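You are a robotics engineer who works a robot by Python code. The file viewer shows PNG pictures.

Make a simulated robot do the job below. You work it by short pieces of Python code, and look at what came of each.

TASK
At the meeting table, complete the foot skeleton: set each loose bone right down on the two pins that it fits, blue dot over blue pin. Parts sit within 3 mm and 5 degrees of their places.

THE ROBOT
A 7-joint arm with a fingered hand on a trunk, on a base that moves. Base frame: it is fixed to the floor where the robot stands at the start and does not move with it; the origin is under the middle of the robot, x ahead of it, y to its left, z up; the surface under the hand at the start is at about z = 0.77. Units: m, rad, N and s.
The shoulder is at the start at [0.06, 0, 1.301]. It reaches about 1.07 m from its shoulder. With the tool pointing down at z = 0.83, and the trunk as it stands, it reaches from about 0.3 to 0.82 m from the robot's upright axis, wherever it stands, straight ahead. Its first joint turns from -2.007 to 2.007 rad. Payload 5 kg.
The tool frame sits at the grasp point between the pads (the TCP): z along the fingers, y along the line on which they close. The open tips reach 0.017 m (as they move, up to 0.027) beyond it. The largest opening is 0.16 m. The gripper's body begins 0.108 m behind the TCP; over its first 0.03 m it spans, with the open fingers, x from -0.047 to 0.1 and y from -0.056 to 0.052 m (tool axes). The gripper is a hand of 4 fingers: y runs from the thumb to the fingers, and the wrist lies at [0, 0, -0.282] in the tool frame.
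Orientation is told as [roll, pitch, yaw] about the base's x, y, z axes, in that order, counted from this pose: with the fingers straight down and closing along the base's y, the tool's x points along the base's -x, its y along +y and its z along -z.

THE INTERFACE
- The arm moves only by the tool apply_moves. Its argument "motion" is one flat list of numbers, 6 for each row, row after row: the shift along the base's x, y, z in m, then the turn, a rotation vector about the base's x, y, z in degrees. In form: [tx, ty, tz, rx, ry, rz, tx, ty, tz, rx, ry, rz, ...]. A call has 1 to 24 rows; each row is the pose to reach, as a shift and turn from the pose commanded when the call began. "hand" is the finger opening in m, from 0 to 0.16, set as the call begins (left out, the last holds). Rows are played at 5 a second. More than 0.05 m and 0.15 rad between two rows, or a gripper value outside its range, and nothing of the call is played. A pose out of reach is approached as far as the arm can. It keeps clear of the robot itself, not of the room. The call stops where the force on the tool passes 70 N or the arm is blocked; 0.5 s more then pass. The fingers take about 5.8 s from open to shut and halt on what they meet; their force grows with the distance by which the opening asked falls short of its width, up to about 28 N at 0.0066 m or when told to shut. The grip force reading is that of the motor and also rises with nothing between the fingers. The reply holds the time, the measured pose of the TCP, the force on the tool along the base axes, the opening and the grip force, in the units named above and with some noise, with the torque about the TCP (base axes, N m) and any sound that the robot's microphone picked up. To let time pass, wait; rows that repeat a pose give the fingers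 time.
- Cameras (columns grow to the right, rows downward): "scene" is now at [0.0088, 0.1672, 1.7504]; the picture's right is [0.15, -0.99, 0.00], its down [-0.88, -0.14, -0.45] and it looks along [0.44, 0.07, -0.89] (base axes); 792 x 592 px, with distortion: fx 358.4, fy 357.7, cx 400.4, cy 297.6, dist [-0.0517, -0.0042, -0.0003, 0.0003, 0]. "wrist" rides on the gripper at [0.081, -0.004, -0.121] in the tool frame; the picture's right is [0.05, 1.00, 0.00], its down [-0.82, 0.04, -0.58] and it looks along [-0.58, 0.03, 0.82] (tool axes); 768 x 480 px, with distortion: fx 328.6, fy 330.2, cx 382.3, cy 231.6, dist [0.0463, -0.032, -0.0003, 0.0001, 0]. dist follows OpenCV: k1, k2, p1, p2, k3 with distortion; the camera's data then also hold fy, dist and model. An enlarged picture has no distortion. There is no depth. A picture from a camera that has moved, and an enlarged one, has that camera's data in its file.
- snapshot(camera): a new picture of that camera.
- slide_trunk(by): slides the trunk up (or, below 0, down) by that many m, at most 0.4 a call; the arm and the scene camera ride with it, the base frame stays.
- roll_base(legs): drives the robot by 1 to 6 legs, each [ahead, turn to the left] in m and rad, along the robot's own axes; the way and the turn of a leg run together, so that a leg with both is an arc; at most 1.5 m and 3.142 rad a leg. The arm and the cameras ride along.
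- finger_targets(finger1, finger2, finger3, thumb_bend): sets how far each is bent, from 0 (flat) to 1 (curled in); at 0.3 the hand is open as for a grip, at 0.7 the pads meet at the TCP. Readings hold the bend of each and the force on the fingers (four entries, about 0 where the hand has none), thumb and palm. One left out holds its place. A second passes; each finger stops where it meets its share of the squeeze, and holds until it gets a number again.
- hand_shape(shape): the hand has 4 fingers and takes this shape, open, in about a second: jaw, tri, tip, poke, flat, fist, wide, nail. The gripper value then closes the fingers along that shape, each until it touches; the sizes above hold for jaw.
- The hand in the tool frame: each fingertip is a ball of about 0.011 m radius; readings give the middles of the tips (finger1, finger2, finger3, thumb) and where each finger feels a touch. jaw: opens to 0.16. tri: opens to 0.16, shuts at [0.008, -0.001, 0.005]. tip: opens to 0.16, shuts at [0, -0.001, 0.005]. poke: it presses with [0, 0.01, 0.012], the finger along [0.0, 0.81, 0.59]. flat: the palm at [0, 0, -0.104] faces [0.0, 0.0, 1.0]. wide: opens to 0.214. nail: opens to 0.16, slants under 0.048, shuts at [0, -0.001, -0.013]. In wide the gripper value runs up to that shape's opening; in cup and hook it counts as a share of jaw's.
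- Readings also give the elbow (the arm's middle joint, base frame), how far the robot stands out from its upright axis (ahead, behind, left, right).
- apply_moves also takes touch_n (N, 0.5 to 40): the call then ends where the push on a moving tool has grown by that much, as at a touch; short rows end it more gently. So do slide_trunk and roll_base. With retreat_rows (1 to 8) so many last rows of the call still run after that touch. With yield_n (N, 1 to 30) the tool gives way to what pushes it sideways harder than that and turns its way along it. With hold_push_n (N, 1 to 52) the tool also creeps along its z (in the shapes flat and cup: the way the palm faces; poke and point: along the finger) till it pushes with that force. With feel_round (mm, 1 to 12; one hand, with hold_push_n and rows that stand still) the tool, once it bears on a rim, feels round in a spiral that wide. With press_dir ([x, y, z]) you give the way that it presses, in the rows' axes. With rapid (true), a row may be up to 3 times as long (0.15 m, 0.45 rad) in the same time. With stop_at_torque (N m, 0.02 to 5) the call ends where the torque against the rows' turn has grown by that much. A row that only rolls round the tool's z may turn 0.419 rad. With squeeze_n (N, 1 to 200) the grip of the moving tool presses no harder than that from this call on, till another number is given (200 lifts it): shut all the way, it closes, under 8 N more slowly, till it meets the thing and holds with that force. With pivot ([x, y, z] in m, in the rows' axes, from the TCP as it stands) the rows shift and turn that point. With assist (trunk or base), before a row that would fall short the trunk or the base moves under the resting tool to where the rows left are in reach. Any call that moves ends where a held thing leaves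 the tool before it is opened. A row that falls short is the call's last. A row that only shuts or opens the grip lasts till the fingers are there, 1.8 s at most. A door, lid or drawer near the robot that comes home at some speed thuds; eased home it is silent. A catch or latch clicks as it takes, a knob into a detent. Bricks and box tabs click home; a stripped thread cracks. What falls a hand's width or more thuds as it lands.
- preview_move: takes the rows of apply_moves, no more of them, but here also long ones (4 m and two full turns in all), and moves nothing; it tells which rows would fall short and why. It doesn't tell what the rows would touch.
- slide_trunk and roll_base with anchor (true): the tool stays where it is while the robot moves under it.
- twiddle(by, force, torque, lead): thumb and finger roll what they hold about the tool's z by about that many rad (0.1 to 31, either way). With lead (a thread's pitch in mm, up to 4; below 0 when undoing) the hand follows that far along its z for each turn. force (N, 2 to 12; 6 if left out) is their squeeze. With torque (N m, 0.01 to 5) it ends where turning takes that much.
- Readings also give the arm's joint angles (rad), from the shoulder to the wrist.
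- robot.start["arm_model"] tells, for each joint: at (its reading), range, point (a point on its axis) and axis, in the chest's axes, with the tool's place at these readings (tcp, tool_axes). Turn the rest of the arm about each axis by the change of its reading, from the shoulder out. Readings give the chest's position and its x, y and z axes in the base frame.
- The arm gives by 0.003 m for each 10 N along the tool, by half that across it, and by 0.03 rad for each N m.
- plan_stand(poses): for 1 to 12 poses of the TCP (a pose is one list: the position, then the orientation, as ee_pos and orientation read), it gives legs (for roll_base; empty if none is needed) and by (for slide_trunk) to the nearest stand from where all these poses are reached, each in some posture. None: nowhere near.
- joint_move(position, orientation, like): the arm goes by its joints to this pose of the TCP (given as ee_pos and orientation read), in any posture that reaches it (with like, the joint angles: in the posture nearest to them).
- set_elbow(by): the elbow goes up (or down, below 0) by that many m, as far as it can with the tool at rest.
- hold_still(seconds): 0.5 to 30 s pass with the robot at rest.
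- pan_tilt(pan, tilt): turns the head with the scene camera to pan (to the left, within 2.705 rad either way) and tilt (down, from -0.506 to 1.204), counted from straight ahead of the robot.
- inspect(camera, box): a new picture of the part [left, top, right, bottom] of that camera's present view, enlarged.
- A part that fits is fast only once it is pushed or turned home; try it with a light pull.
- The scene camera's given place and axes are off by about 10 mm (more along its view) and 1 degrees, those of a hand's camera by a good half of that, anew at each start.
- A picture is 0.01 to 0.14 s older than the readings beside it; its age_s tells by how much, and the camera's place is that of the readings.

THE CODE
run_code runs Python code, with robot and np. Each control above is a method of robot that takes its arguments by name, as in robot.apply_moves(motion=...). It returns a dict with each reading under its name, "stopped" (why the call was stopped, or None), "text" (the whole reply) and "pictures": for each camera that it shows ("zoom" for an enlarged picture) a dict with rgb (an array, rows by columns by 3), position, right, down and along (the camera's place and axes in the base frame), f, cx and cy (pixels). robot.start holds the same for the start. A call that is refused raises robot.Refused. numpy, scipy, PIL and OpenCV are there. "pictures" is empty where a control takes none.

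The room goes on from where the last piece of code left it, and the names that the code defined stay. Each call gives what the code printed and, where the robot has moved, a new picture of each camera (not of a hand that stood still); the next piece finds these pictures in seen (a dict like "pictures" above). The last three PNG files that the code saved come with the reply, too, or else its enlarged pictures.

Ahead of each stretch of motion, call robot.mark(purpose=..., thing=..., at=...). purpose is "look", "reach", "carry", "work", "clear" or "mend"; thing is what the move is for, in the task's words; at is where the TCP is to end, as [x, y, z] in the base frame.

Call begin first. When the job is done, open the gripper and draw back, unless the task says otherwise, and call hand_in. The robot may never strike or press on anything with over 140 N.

Request:
begin()

```text
The code runs in /workdir/runs/start0.
time_s: 0.0
ee_pos: [0.4798, -0.214, 1.026]
orientation: [0.0, 0.0, 0.0]
ft_force: [0.1, 0.0, 0.3]
ft_torque: [-0.02, -0.01, -0.02]
gripper_width: 0.1601
grasp_force: 0.0
shape: jaw
bend: [0.3, 0.3, 0.3, 0.3]
finger forces: [0.0, 0.1, 0.1, 0.0, 0.1, 0.1]
fingertips: [[0.0301, 0.0904, 0.0067], [0.0006, 0.0905, 0.0077], [-0.0302, 0.0903, 0.0072], [-0.0002, -0.0919, 0.0032]]
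joint angles: [0.595, 0.525, 0.143, 2.053, -0.304, 0.663, -2.1]
elbow: [0.2511, -0.1233, 1.6148]
trunk travel left (down, up): [-0.91, 0.08]
robot x, y, heading: [-0.002, 0.001, 0.0]
stands out: [0.544, 0.302, 0.345, 0.345]
chest position: [-0.0002, 0.0009, 1.3011]
chest axes: [[1.0, 0.0, 0.0], [0.0, 1.0, 0.0], [0.0, 0.0, 1.0]]
head pan, tilt: [0.154, 1.105]
at 0 s; pictures: scene, wrist
```

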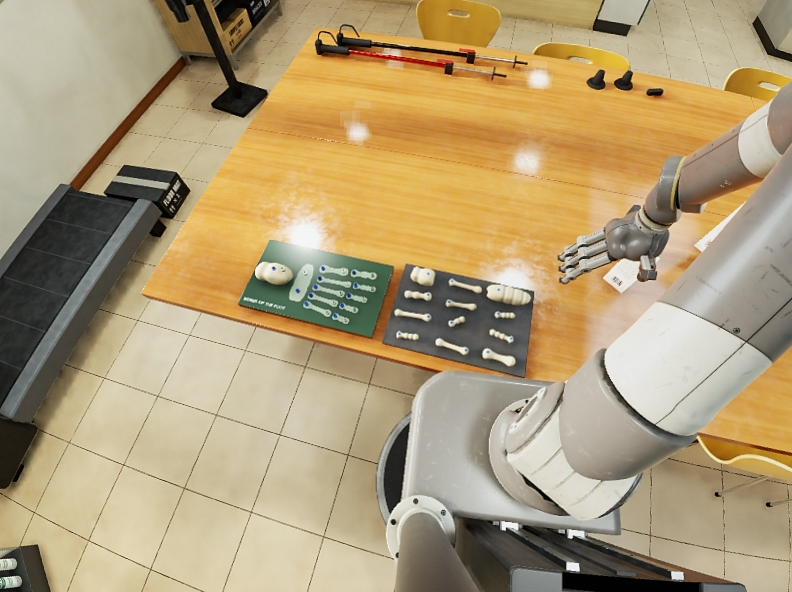

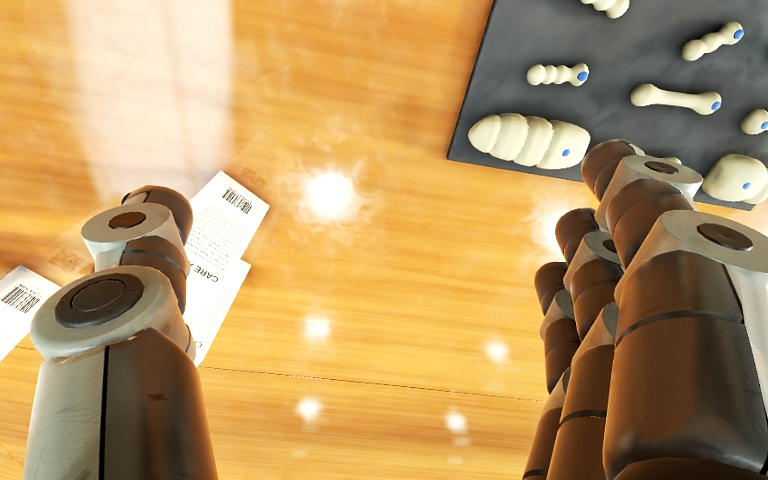

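```python
from PIL import Image
import cv2
print(robot.start.keys())
print(robot.start['arm_model'])
a=robot.inspect(camera='scene',box=[230,225,400,352])
b=robot.inspect(camera='scene',box=[375,255,545,382])
for r in (a,b):
    z=r['pictures']['zoom']; print({k:(v if k!='rgb' else v.shape) for k,v in z.items()})
print({k:(v if k!='rgb' else v.shape) for k,v in robot.start['pictures']['scene'].items()})
print({k:(v if k!='rgb' else v.shape) for k,v in robot.start['pictures']['wrist'].items()})
```

```text
dict_keys(['stopped', 'text', 'time_s', 'ee_pos', 'orientation', 'ft_force', 'ft_torque', 'gripper_width', 'grasp_force', 'shape', 'bend', 'finger forces', 'fingertips', 'joint angles', 'elbow', 'trunk travel left (down, up)', 'robot x, y, heading', 'stands out', 'chest position', 'chest axes', 'head pan, tilt', 'pictures', 'arm_model'])
{'at': [0.59568, 0.52534, 0.14364, 2.05286, -0.30369, 0.66375, -2.10033], 'range': [[-1.95477, 1.95477], [-0.31416, 2.70526], [-2.56563, 2.56563], [0.03491, 2.56563], [-2.86234, 2.86234], [-2.86234, 2.86234], [-3.00197, 3.00197]], 'point': [[0.0599, 0.0, -0.0999], [0.0599, 0.0, 0.0001], [0.1081, -0.0326, 0.1005], [0.2517, -0.1231, 0.3152], [0.3445, -0.1635, 0.2306], [0.48, -0.2144, 0.0058], [0.48, -0.2144, -0.0642]], 'axis': [[0.0, 0.0, -1.0], [0.561, 0.8278, 0.0], [0.4151, -0.2813, 0.8652], [0.4527, 0.8888, 0.0718], [0.5068, -0.1902, -0.8408], [0.4376, 0.7473, -0.5001], [0.0, 0.0, -1.0]], 'slides': [False, False, False, False, False, False, False], 'tcp': [0.48, -0.2144, -0.2759], 'tool_axes': [[-1.0, 0.0001, 0.0], [0.0001, 1.0, 0.0], [0.0, 0.0, -1.0]]}
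{'position': array([0.0088, 0.1672, 1.7504]), 'right': array([ 0.1537, -0.9881,  0.    ]), 'down': array([-0.8829, -0.1373, -0.449 ]), 'along': array([ 0.4437,  0.069 , -0.8935]), 'f': 1631.6, 'cx': 790.6, 'cy': 335.8, 'age_s': 0.114, 'rgb': (588, 792, 3)}
{'position': array([0.0088, 0.1672, 1.7504]), 'right': array([ 0.1537, -0.9881,  0.    ]), 'down': array([-0.8829, -0.1373, -0.449 ]), 'along': array([ 0.4437,  0.069 , -0.8935]), 'f': 1638.0, 'cx': 120.0, 'cy': 196.5, 'age_s': 0.114, 'rgb': (588, 792, 3)}
{'position': array([0.0088, 0.1672, 1.7504]), 'right': array([ 0.1537, -0.9881,  0.    ]), 'down': array([-0.8829, -0.1373, -0.449 ]), 'along': array([ 0.4437,  0.069 , -0.8935]), 'f': 358.4, 'cx': 400.4, 'cy': 297.6, 'fy': 357.7, 'dist': array([-0.0517, -0.0042, -0.0003,  0.0003,  0.    ]), 'model': 'radial', 'age_s': 0.114, 'rgb': (592, 792, 3)}
{'position': array([ 0.3987, -0.2186,  1.1454]), 'right': array([-0.0527,  0.9986, -0.0013]), 'down': array([0.8153, 0.0438, 0.5773]), 'along': array([ 0.5766,  0.0294, -0.8165]), 'f': 328.6, 'cx': 382.3, 'cy': 231.6, 'fy': 330.2, 'dist': array([ 0.0463, -0.032 , -0.0003,  0.0001,  0.    ]), 'model': 'radial', 'age_s': 0.121, 'rgb': (480, 768, 3)}
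at 0 s; pictures: 002_zoom.png, 003_zoom.png
```

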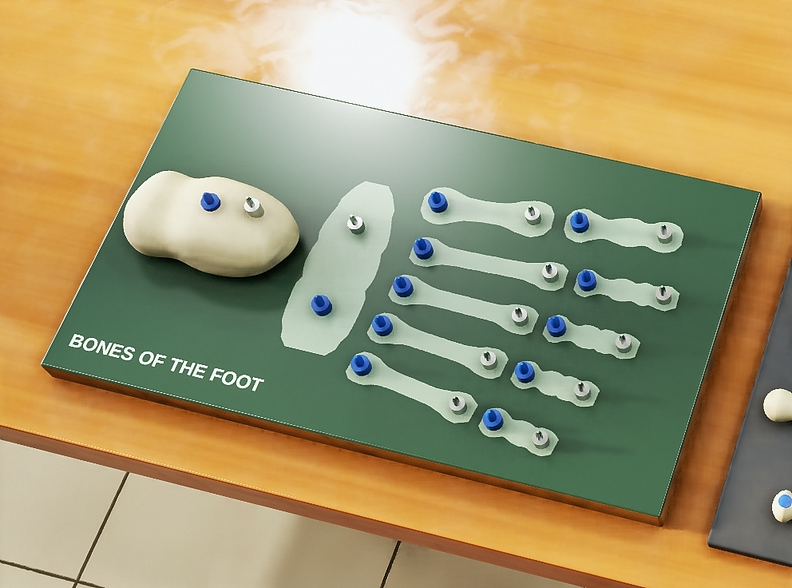

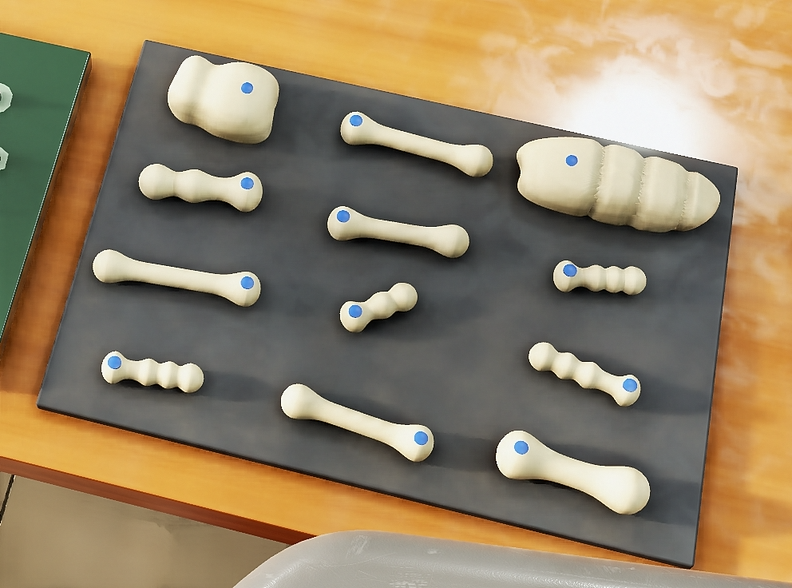

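```python
Z={}
def zoom(name,cam,box):
    r=robot.inspect(camera=cam,box=box); Z[name]=r['pictures']['zoom']; return Z[name]
Z['board0']=a['pictures']['zoom'];Z['mat0']=b['pictures']['zoom']
zoom('b1','scene',[245,250,325,310])
zoom('b2','scene',[305,255,385,315])
zoom('b3','scene',[295,280,375,340])
for n in ('b1','b2','b3'): print({k:(v if k!='rgb' else v.shape) for k,v in Z[n].items()})
```

```text
{'position': array([0.0088, 0.1672, 1.7504]), 'right': array([ 0.1537, -0.9881,  0.    ]), 'down': array([-0.8829, -0.1373, -0.449 ]), 'along': array([ 0.4437,  0.069 , -0.8935]), 'f': 3462.8, 'cx': 1520.6, 'cy': 466.1, 'age_s': 0.114, 'rgb': (588, 792, 3)}
{'position': array([0.0088, 0.1672, 1.7504]), 'right': array([ 0.1537, -0.9881,  0.    ]), 'down': array([-0.8829, -0.1373, -0.449 ]), 'along': array([ 0.4437,  0.069 , -0.8935]), 'f': 3491.6, 'cx': 937.4, 'cy': 417.1, 'age_s': 0.114, 'rgb': (588, 792, 3)}
{'position': array([0.0088, 0.1672, 1.7504]), 'right': array([ 0.1537, -0.9881,  0.    ]), 'down': array([-0.8829, -0.1373, -0.449 ]), 'along': array([ 0.4437,  0.069 , -0.8935]), 'f': 3485.8, 'cx': 1034.8, 'cy': 172.0, 'age_s': 0.114, 'rgb': (588, 792, 3)}
at 0 s; pictures: 004_zoom.png, 005_zoom.png, 006_zoom.png
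```

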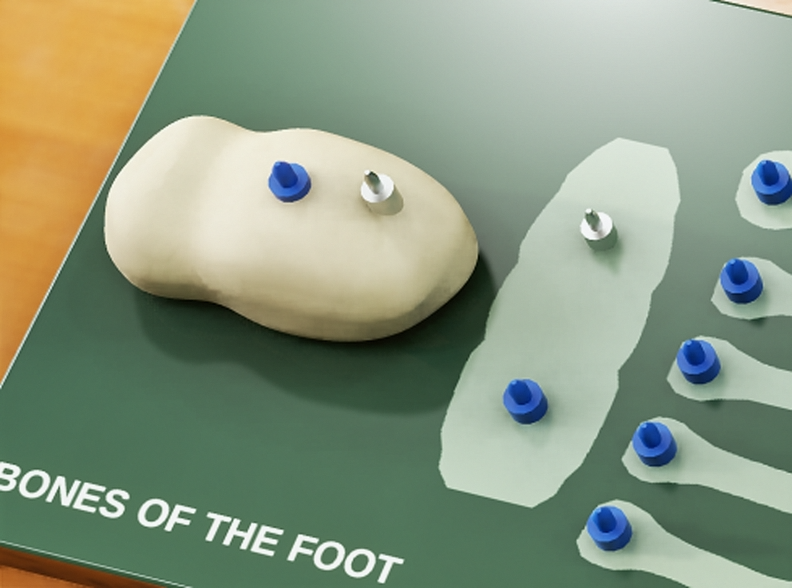

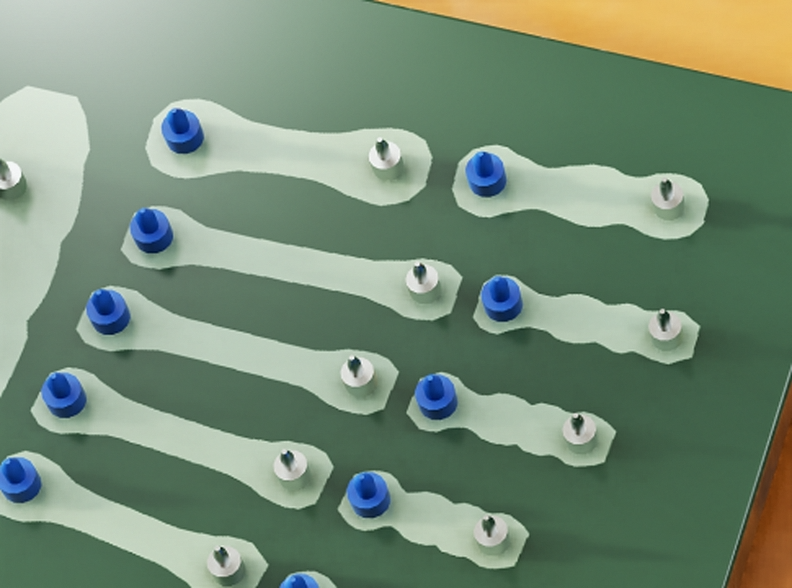

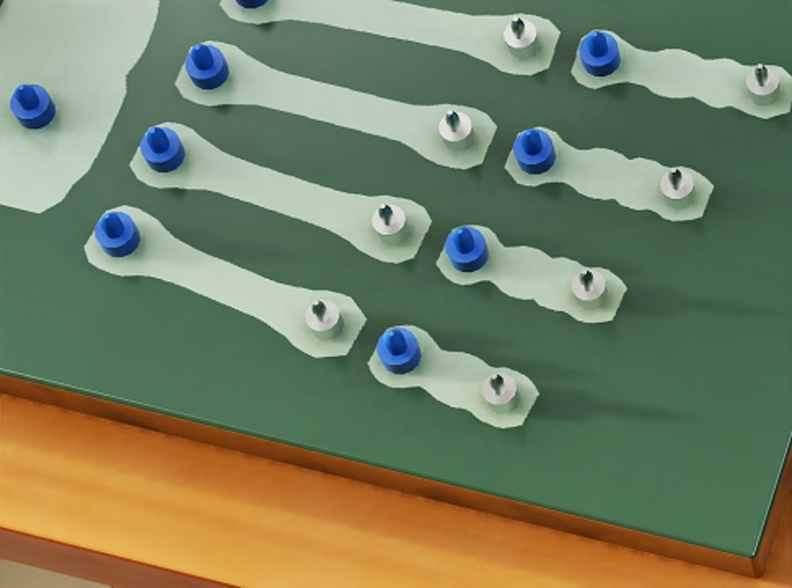

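```python
zoom('m1','scene',[388,260,468,320])
zoom('m2','scene',[455,270,535,330])
zoom('m3','scene',[388,300,476,366])
```

```text
at 0 s; pictures: 007_zoom.png, 008_zoom.png, 009_zoom.png
```

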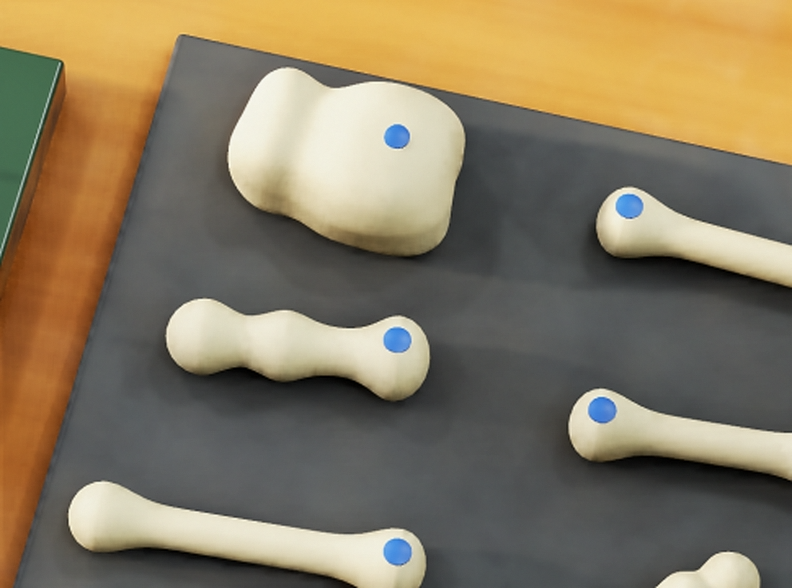

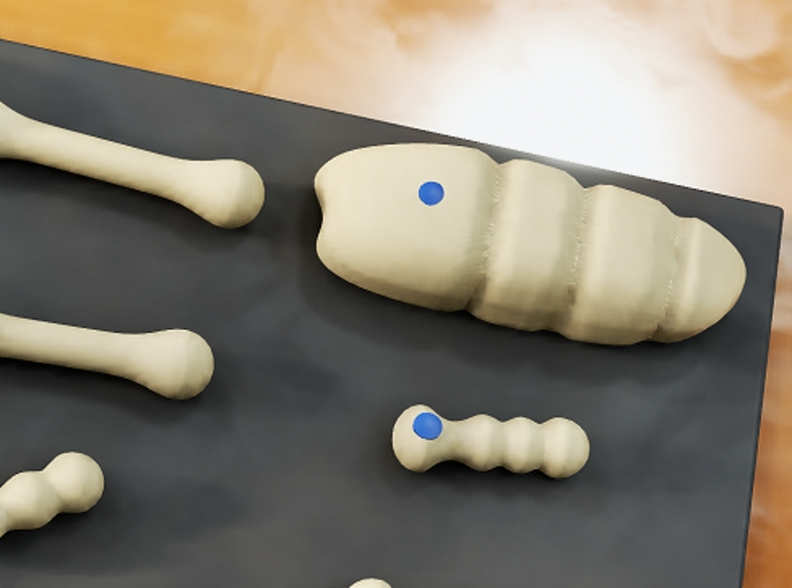

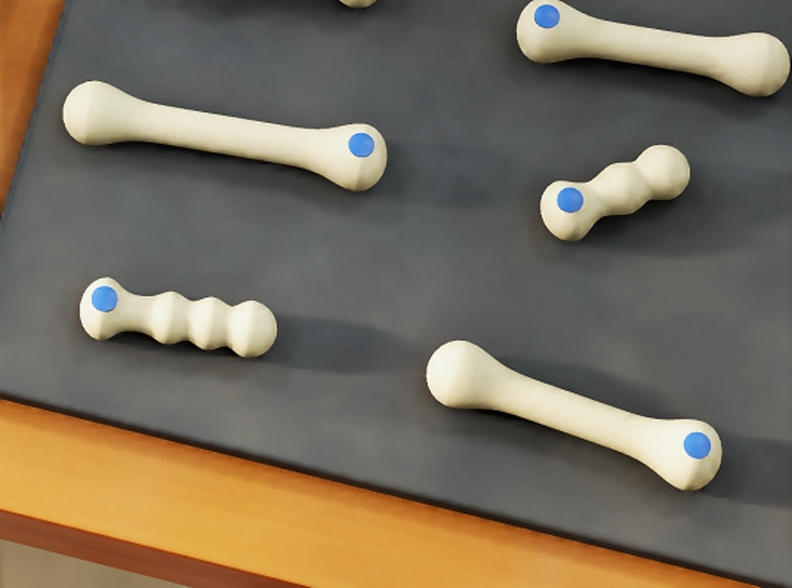

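```python
zoom('m4','scene',[450,312,530,372])
zoom('w1','wrist',[440,0,768,205])
zoom('w2','wrist',[455,50,635,175])
```

```text
at 0 s; pictures: 010_zoom.png, 011_zoom.png, 012_zoom.png
```

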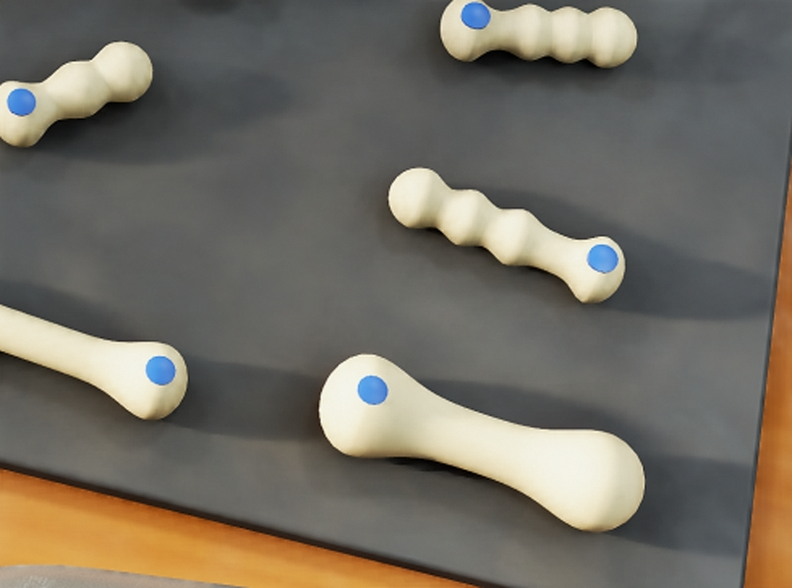

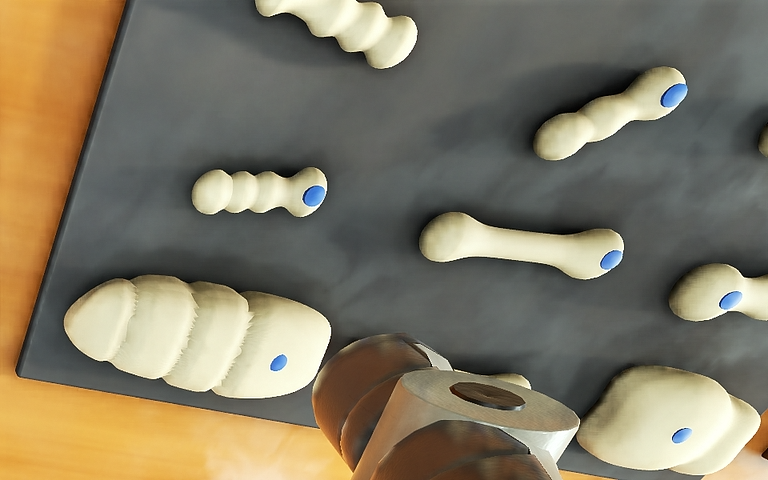

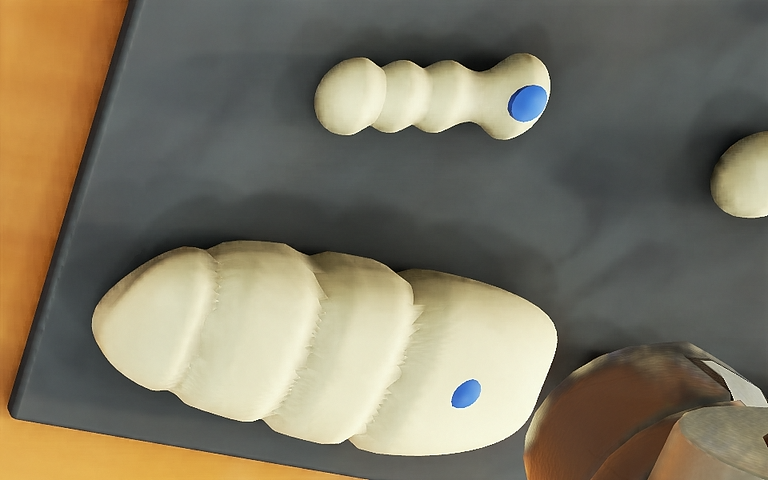

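```python
def ray(p,u,v):
    if 'dist' in p:
        K=np.array([[p['f'],0,p['cx']],[0,p['fy'],p['cy']],[0,0,1]])
        x,y=cv2.undistortPoints(np.array([[[u,v]]],float),K,np.array(p['dist']))[0,0]
    else:
        x=(u-p['cx'])/p['f'];y=(v-p['cy'])/p['f']
    return np.array(p['along'])+x*np.array(p['right'])+y*np.array(p['down'])
def onz(p,u,v,z):
    d=ray(p,u,v);o=np.array(p['position']);return o+d*(z-o[2])/d[2]
def tri(obs):
    A=np.zeros((3,3));b=np.zeros(3)
    for p,u,v in obs:
        d=ray(p,u,v);d/=np.linalg.norm(d);M=np.eye(3)-np.outer(d,d);A+=M;b+=M@np.array(p['position'])
    X=np.linalg.solve(A,b)
    e=[]
    for p,u,v in obs:
        d=ray(p,u,v);d/=np.linalg.norm(d);e.append(np.linalg.norm(np.cross(X-p['position'],d)))
    return X,np.array(e)
def blues(p,minA=20):
    im=p['rgb'].astype(int)
    m=((im[...,2]-im[...,0]>50)&(im[...,2]-im[...,1]>20)).astype(np.uint8)
    n,l,st,c=cv2.connectedComponentsWithStats(m)
    return [(round(c[i][0],2),round(c[i][1],2),int(st[i][4])) for i in range(1,n) if st[i][4]>=minA]
np.set_printoptions(precision=4,suppress=True,linewidth=160)
for n in ('mat0','w1'): print(n,blues(Z[n]))
for (s,w) in [((571.5,160.5),(278.5,362.5)),((569.5,270.5),(314,196)),((343,216),(611,260)),((355,311.5),(674,96)),((247,88),(682,435.5)),((247,183.5),(730.5,300)),((737,168),(17,375))]:
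    print(tri([(Z['mat0'],*s),(Z['w1'],*w)]))
print('mat')
for uv in [(146,41),(737,168),(694,565),(38,405)]: print(onz(Z['mat0'],*uv,0.775))
print('board')
for uv in [(192,69),(762,192),(660,516),(42,365)]: print(onz(Z['board0'],*uv,0.785))
pins={'mid':((321,305),(356,225)),'M1':((437,202),(532,215)),'M2':((423,249),(550,272)),'M3':((403,287),(520,316)),'M4':((382,325),(489,359)),'M5':((361,365),(458,404)),'T1':((579,222),(664,234)),'T2':((587,281),(663,295)),'T3':((556,326),(623,343)),'T4':((525,372),(582,390)),'T5':((492,420),(541,439))}
for k,(u,v) in pins.items():
    A=onz(Z['board0'],*u,0.79);B=onz(Z['board0'],*v,0.79);print(k,A,B,np.linalg.norm(B-A).round(4),np.degrees(np.arctan2(*(B-A)[1::-1])).round(1))
```

```text
mat0 [(np.float64(246.55), np.float64(87.41), 105), (np.float64(355.5), np.float64(120.0), 112), (np.float64(571.09), np.float64(159.93), 99), (np.float64(246.6), np.float64(182.7), 122), (np.float64(342.74), np.float64(215.67), 123), (np.float64(569.57), np.float64(269.65), 131), (np.float64(246.81), np.float64(282.19), 135), (np.float64(354.82), np.float64(310.66), 133), (np.float64(113.89), np.float64(361.88), 140), (np.float64(629.55), np.float64(384.6), 150), (np.float64(420.43), np.float64(437.59), 155), (np.float64(520.72), np.float64(446.91), 150)]
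w1 [(np.float64(673.7), np.float64(94.9), 401), (np.float64(313.79), np.float64(195.7), 344), (np.float64(610.58), np.float64(259.42), 264), (np.float64(729.64), np.float64(299.78), 247), (np.float64(278.2), np.float64(362.71), 195), (np.float64(680.85), np.float64(435.25), 177)]
(array([ 0.5165, -0.038 ,  0.8488]), array([0.0071, 0.0071]))
(array([ 0.4507, -0.0426,  0.8358]), array([0.0044, 0.0044]))
(array([0.4703, 0.0972, 0.8267]), array([0.0048, 0.0048]))
(array([0.4099, 0.0838, 0.8248]), array([0.0029, 0.0029]))
(array([0.544 , 0.1682, 0.8396]), array([0.006, 0.006]))
(array([0.4838, 0.1595, 0.8266]), array([0.0047, 0.0047]))
(array([ 0.5345, -0.1448,  0.8347]), array([0.0079, 0.0079]))
mat
[0.6163 0.2433 0.775 ]
[ 0.5781 -0.1641  0.775 ]
[ 0.302 -0.135  0.775]
[0.3408 0.2708 0.775 ]
board
[0.6347 0.7016 0.785 ]
[0.5953 0.2785 0.785 ]
[0.3506 0.3033 0.785 ]
[0.3915 0.7239 0.785 ]
mid [0.4604 0.5535 0.79  ] [0.5237 0.5473 0.79  ] 0.0637 -5.6
M1 [0.55   0.4972 0.79  ] [0.5499 0.4304 0.79  ] 0.0668 -90.1
M2 [0.5125 0.4973 0.79  ] [0.5083 0.4085 0.79  ] 0.0889 -92.7
M3 [0.482  0.5031 0.79  ] [0.4727 0.4208 0.79  ] 0.0828 -96.5
M4 [0.4521 0.5095 0.79  ] [0.4386 0.4337 0.79  ] 0.077 -100.1
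M5 [0.4215 0.5152 0.79  ] [0.4041 0.4458 0.79  ] 0.0716 -104.1
T1 [0.5494 0.3975 0.79  ] [0.5491 0.3384 0.79  ] 0.0591 -90.4
T2 [0.5054 0.3825 0.79  ] [0.5027 0.3302 0.79  ] 0.0524 -92.9
T3 [0.4691 0.3957 0.79  ] [0.4636 0.3494 0.79  ] 0.0466 -96.8
T4 [0.433  0.4083 0.79  ] [0.4261 0.3689 0.79  ] 0.04 -100.0
T5 [0.3965 0.4215 0.79  ] [0.3884 0.3875 0.79  ] 0.035 -103.4
at 0 s; pictures: none, as the robot has not moved
```

```python
for i in range(3):
    r=robot.snapshot(camera='wrist');p=r['pictures']['wrist'];print(list(r.keys()),p['position'],p['right'],p['along'])
print(r['text'])
for n in ('w1','w2'): print({k:(v if k!='rgb' else v.shape) for k,v in Z[n].items()})
h=np.pi/2
print(robot.plan_stand(poses=[[0.5,0.63,0.85,0,0,h],[0.55,0.46,0.8,0,0,-h],[0.49,0.55,0.81,0,0,0],[0.35,-0.06,0.785,0,0,-h],[0.36,0.07,0.785,0,0,-h],[0.41,0.48,0.8,0,0,h]]))
import inspect as I
print([m for m in dir(robot) if not m.startswith('_')])
zoom('hand','scene',[545,190,685,295])
```

```text
['stopped', 'text', 'taken', 'pictures'] [ 0.3987 -0.2186  1.1454] [-0.0527  0.9986 -0.0013] [ 0.5766  0.0294 -0.8165]
['stopped', 'text', 'taken', 'pictures'] [ 0.3987 -0.2186  1.1454] [-0.0527  0.9986 -0.0013] [ 0.5766  0.0294 -0.8165]
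['stopped', 'text', 'taken', 'pictures'] [ 0.3987 -0.2186  1.1454] [-0.0527  0.9986 -0.0013] [ 0.5766  0.0294 -0.8165]
taken
{'position': array([ 0.3987, -0.2186,  1.1454]), 'right': array([-0.0527,  0.9986, -0.0013]), 'down': array([0.8153, 0.0438, 0.5773]), 'along': array([ 0.5766,  0.0294, -0.8165]), 'f': 735.8, 'cx': -127.2, 'cy': 536.3, 'age_s': 0.121, 'rgb': (480, 768, 3)}
{'position': array([ 0.3987, -0.2186,  1.1454]), 'right': array([-0.0527,  0.9986, -0.0013]), 'down': array([0.8153, 0.0438, 0.5773]), 'along': array([ 0.5766,  0.0294, -0.8165]), 'f': 1281.2, 'cx': -240.6, 'cy': 695.8, 'age_s': 0.121, 'rgb': (480, 768, 3)}
{'stopped': None, 'text': 'legs: [[0.0, 1.107], [0.1677, 0.0], [0.0, -1.107]]\nby: 0.0', 'legs': [[0.0, 1.107], [0.1677, 0.0], [0.0, -1.107]], 'by': 0.0, 'pictures': {}}
['Refused', 'start']
at 0 s; pictures: scene, wrist, 017_zoom.png
```

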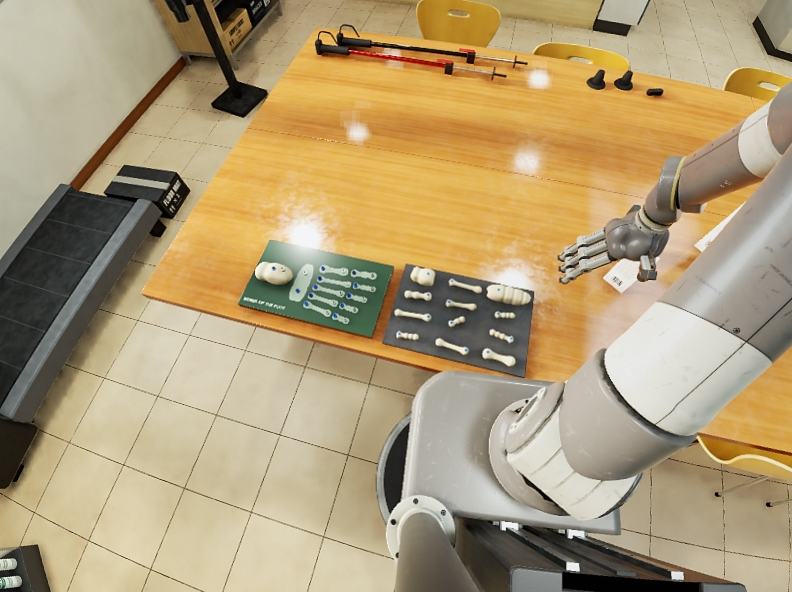

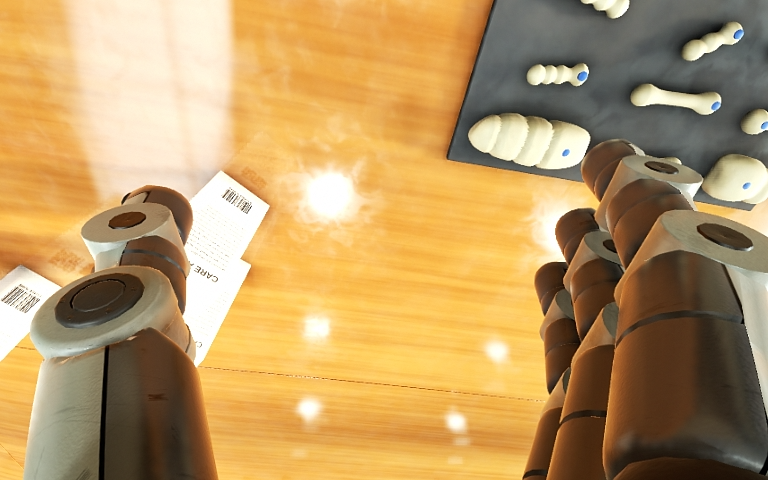

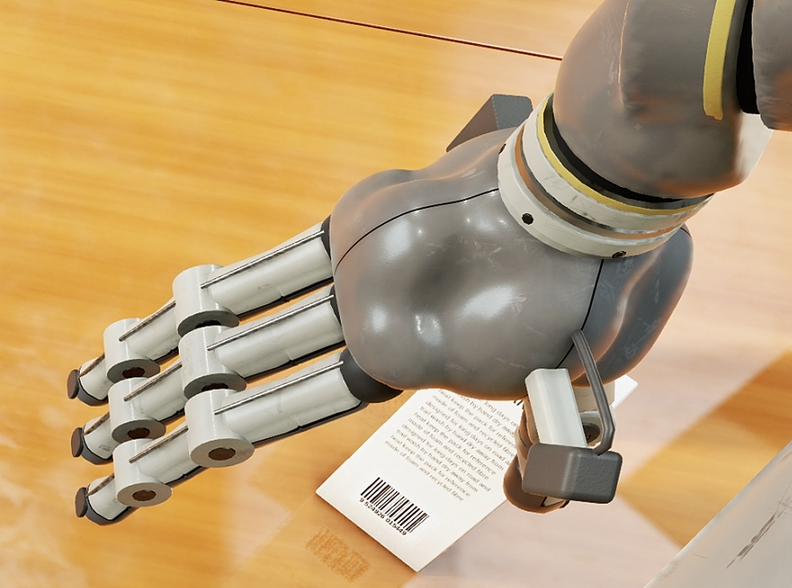

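```python
for P in [[0.5,0.63,0.85,0,0,h],[0.5,0.60,0.87,0,0,h],[0.55,0.46,0.8,0,0,-h],[0.49,0.55,0.81,0,0,0],[0.35,-0.06,0.785,0,0,-h],[0.36,0.07,0.785,0,0,-h],[0.41,0.48,0.8,0,0,h]]:
    print(P,robot.plan_stand(poses=[P])['text'].replace('\n',' '))
    d=np.array(P[:3])-np.array([0.48,-0.214,1.026])
    print('   ',robot.preview_move(motion=[*d,0,0,np.degrees(P[5])])['text'])
for uv in [(289,182),(377,187)]:
    print(onz(Z['b1'],*uv,0.83))
```

```text
[0.5, 0.63, 0.85, 0, 0, 1.5707963267948966] legs: [[0.0, 1.107], [0.1677, 0.0], [0.0, -1.107]] by: 0.0
    every row is in reach
fingertips at the last pose, as now bent (base frame): [[0.41, 0.6, 0.842], [0.41, 0.63, 0.842], [0.41, 0.66, 0.842], [0.592, 0.63, 0.845]]
[0.5, 0.6, 0.87, 0, 0, 1.5707963267948966] legs: [[0.0, 1.107], [0.1677, 0.0], [0.0, -1.107]] by: 0.0
    every row is in reach
fingertips at the last pose, as now bent (base frame): [[0.41, 0.57, 0.862], [0.41, 0.6, 0.862], [0.41, 0.63, 0.862], [0.592, 0.6, 0.865]]
[0.55, 0.46, 0.8, 0, 0, -1.5707963267948966] legs: [[0.0, 0.785], [0.1061, 0.0], [0.0, -0.785]] by: 0.0
    every row is in reach
fingertips at the last pose, as now bent (base frame): [[0.64, 0.49, 0.792], [0.64, 0.46, 0.792], [0.64, 0.43, 0.792], [0.458, 0.46, 0.795]]
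[0.49, 0.55, 0.81, 0, 0, 0] legs: [[0.0, 0.785], [0.1061, 0.0], [0.0, -0.785]] by: 0.0
    every row is in reach
fingertips at the last pose, as now bent (base frame): [[0.46, 0.64, 0.802], [0.49, 0.64, 0.802], [0.52, 0.64, 0.802], [0.49, 0.458, 0.805]]
[0.35, -0.06, 0.785, 0, 0, -1.5707963267948966] legs: [] by: 0.0
    every row is in reach
fingertips at the last pose, as now bent (base frame): [[0.44, -0.03, 0.777], [0.44, -0.06, 0.777], [0.44, -0.09, 0.777], [0.258, -0.06, 0.78]]
[0.36, 0.07, 0.785, 0, 0, -1.5707963267948966] legs: [] by: 0.0
    every row is in reach
fingertips at the last pose, as now bent (base frame): [[0.45, 0.1, 0.777], [0.45, 0.07, 0.777], [0.45, 0.04, 0.777], [0.268, 0.07, 0.78]]
[0.41, 0.48, 0.8, 0, 0, 1.5707963267948966] legs: [] by: 0.0
    every row is in reach
fingertips at the last pose, as now bent (base frame): [[0.32, 0.45, 0.792], [0.32, 0.48, 0.792], [0.32, 0.51, 0.792], [0.502, 0.48, 0.795]]
[0.5046 0.631  0.83  ]
[0.5071 0.6035 0.83  ]
at 0 s; pictures: scene, wrist
```

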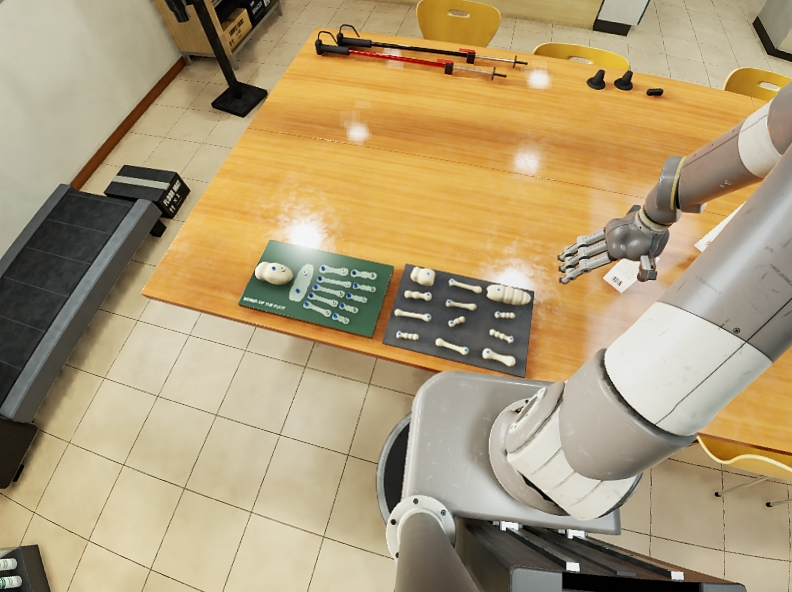

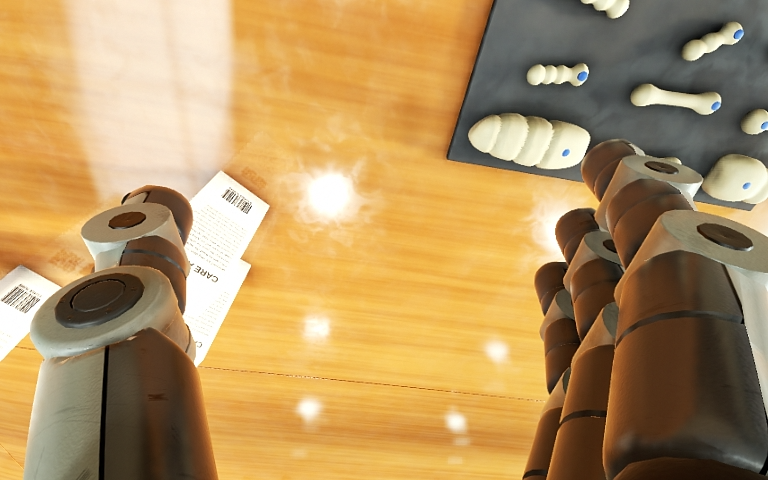

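```python
from scipy.spatial.transform import Rotation as Rot
import pickle
R0=np.diag([-1.,1,-1])
S={'P':np.array([0.48,-0.214,1.0255]),'yaw':0.0,'last':robot.start}
LOG=[]
def toolR(r): return Rot.from_euler('xyz',r['orientation']).as_matrix()@R0
def show(r):
    print('t',r['time_s'],'stop',r['stopped'],'| pos',np.array(r['ee_pos']),'rpy',np.degrees(r['orientation']).round(2),'F',r['ft_force'],'T',r['ft_torque'],'w',r['gripper_width'],'g',r['grasp_force'])
    print('   ff',r['finger forces'],'tips',r['fingertips'],'q',r['joint angles'],'chest',r['chest position'])
def play(poses,quiet=False,**kw):
    rows=[]
    for p in poses: rows+= [*(np.array(p[:3])-S['P']),0,0,p[3]-S['yaw']]
    r=robot.apply_moves(motion=[float(x) for x in rows],**kw)
    if r['stopped'] or 'hold_push_n' in kw or 'yield_n' in kw:
        S['P']=np.array(r['ee_pos']); y=np.degrees(r['orientation'][2]); S['yaw']=y+360*round((poses[-1][3]-y)/360)
    else:
        S['P']=np.array(poses[-1][:3],float);S['yaw']=float(poses[-1][3])
    S['last']=r;LOG.append(({k:v for k,v in r.items() if k!='pictures'},S['P'].copy(),S['yaw']))
    if not quiet: show(r)
    return r
def cur(): return np.array([*S['P'],S['yaw']])
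def line(to,step=0.03,ystep=7.5,frm=None):
    a=cur() if frm is None else np.array(frm,float);b=np.array(to,float)
    n=int(max(1,np.ceil(np.linalg.norm(b[:3]-a[:3])/step),np.ceil(abs(b[3]-a[3])/ystep)))
    return [a+(b-a)*(i+1)/n for i in range(n)]
V={}   # stands: name -> dict(reading, wrist picture, tiles)
def keep(name,r=None):
    r=r or S['last']
    w=robot.snapshot(camera='wrist')['pictures']['wrist']; s=robot.snapshot(camera='scene')['pictures']['scene']
    V[name]={'r':{k:v for k,v in r.items() if k!='pictures'},'w':w,'s':s,'cmd':cur(),'z':{}}
    Rt=toolR(r);print('cam in tool',Rt.T@(w['position']-np.array(r['ee_pos'])),Rt.T@w['along'],Rt.T@w['right'],'scene',s['position'])
def wz(name,key,u,v,wd=128):
    hh=wd*480/768
    l=float(np.clip(u-wd/2,0,768-wd));t=float(np.clip(v-hh/2,0,480-hh))
    z=robot.inspect(camera='wrist',box=[int(l),int(t),int(l+wd),int(t+hh)])['pictures']['zoom'];V[name]['z'][key]=z;return z
def zoom_blues(name):
    for i,(u,v,A) in enumerate(blues(V[name]['w'],8)): wz(name,'blue%d'%i,u,v)
keep('v0',robot.start);zoom_blues('v0')
robot.mark(purpose='reach',thing='first metatarsal bone',at=[0.365,-0.05,0.79])
r=robot.hand_shape(shape='tip');show(r)
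r=play(line([0.41,-0.12,0.98,-35]),hand=0.05)
keep('v1');zoom_blues('v1')
Image.fromarray(V['v1']['w']['rgb']).save('a.png')
```

```text
cam in tool [ 0.0811 -0.0046 -0.1194] [-0.5766  0.0294  0.8165] [0.0527 0.9986 0.0013] scene [0.0088 0.1672 1.7504]
t 0.9 stop None | pos [ 0.4798 -0.214   1.026 ] rpy [0. 0. 0.] F [0.0, 0.5, 0.6] T [-0.01, 0.01, 0.04] w 0.1601 g 0.2
   ff [0.0, 0.0, 0.1, 0.0, 0.0, 0.0] tips [[0.03, 0.1234, -0.0137], [0.0006, 0.0905, 0.0077], [-0.0301, 0.124, -0.0137], [-0.0006, -0.0933, 0.0036]] q [0.595, 0.525, 0.143, 2.053, -0.304, 0.663, -2.101] chest [-0.0002, 0.0009, 1.3011]
t 2.4 stop None | pos [ 0.412  -0.1207  0.9798] rpy [ -0.11  -0.46 -35.07] F [-0.1, -0.2, -1.1] T [0.01, 0.03, -0.02] w 0.0833 g 0.0
   ff [0.0, 0.0, 0.0, 0.0, 0.1, 0.0] tips [[0.0299, 0.12, -0.0105], [0.0001, 0.0444, 0.0065], [-0.0297, 0.1196, -0.0117], [0.0003, -0.0603, 0.005]] q [0.314, 0.483, -0.014, 2.356, -0.079, 0.342, -1.379] chest [-0.0002, 0.0009, 1.3011]
cam in tool [ 0.0816 -0.0048 -0.1213] [-0.5749  0.0297  0.8177] [ 0.0509  0.9987 -0.0003] scene [0.0088 0.1669 1.7504]
at 3 s; pictures: scene, wrist, a.png
```

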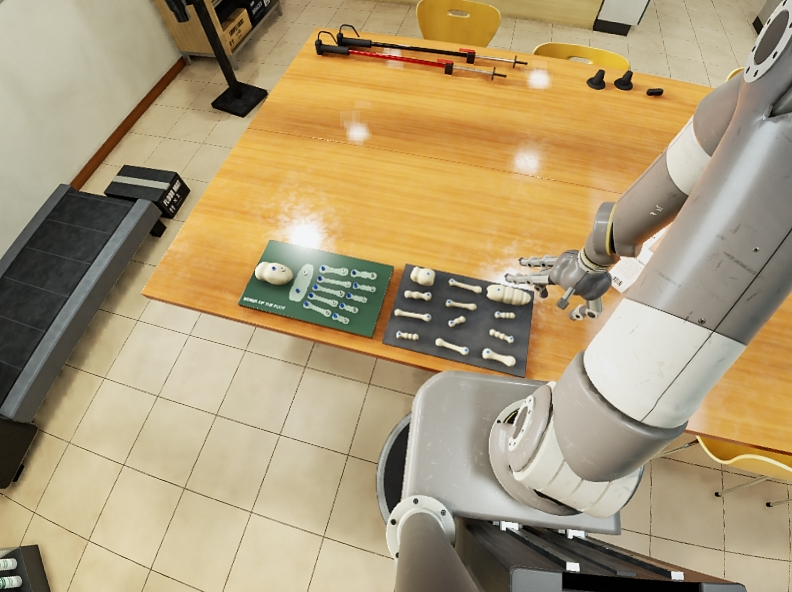

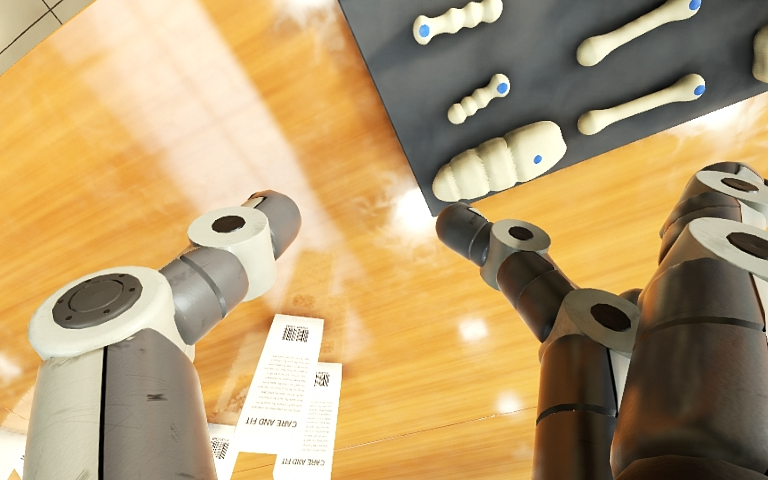

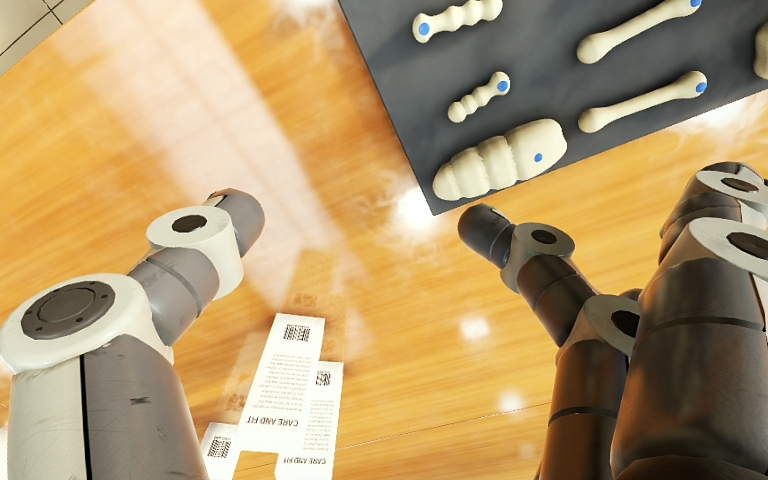

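```python
old=V['v1']['w'];print(old['position'],old['along'],old['right'])
print(seen['wrist']['position'],seen['wrist']['along'],seen['wrist']['right'])
keep('v1');zoom_blues('v1');p=V['v1']['w'];print(p['position'],p['along'],p['right'])
def dotc(z):
    im=z['rgb'].astype(float)
    s=im[...,2]-im[...,0]
    m=(s>45).astype(np.uint8)
    n,l,st,c=cv2.connectedComponentsWithStats(m)
    out=[]
    for i in range(1,n):
        x,y,w,hh,A=st[i]
        if A>60 and x>0 and y>0 and x+w<m.shape[1] and y+hh<m.shape[0]: out.append((c[i][0],c[i][1],A))
    return out
for n in ('v0','v1'):
    for k,z in V[n]['z'].items():
        for u,v,A in dotc(z): print(n,k,round(u,1),round(v,1),A,onz(z,u,v,0.81))
```

```text
[ 0.3418 -0.077   1.1005] [ 0.492  -0.3111 -0.8131] [ 0.5321  0.8467 -0.0021]
[ 0.3417 -0.0779  1.1005] [ 0.4934 -0.3077 -0.8135] [ 0.5273  0.8497 -0.0016]
cam in tool [ 0.0812 -0.0056 -0.1213] [-0.5741  0.0332  0.8181] [ 0.0566  0.9984 -0.0008] scene [0.0088 0.1673 1.7504]
[ 0.3417 -0.0779  1.1005] [ 0.4934 -0.3077 -0.8135] [ 0.5273  0.8497 -0.0016]
v0 blue0 547.7 221.7 2391 [0.4075 0.0956 0.81  ]
v0 blue1 386.3 247.6 2638 [ 0.4506 -0.0306  0.81  ]
v0 blue2 428.9 254.4 1810 [0.4691 0.1103 0.81  ]
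v0 blue2 728.0 355.5 1738 [0.4834 0.1755 0.81  ]
v0 blue3 434.1 140.0 1856 [0.4691 0.1103 0.81  ]
v0 blue4 390.3 245.1 1490 [ 0.5238 -0.0181  0.81  ]
v0 blue5 626.2 246.4 1377 [0.5508 0.2004 0.81  ]
v1 blue0 366.9 60.8 3609 [0.4657 0.1116 0.81  ]
v1 blue1 392.2 185.2 3886 [ 0.378  -0.0638  0.81  ]
v1 blue2 387.7 245.3 3133 [ 0.4473 -0.0279  0.81  ]
v1 blue3 363.6 258.3 2711 [0.5345 0.1092 0.81  ]
v1 blue4 389.4 242.8 1953 [ 0.5242 -0.0216  0.81  ]
at 3 s; pictures: 056_zoom.png, 057_zoom.png, 058_zoom.png
```

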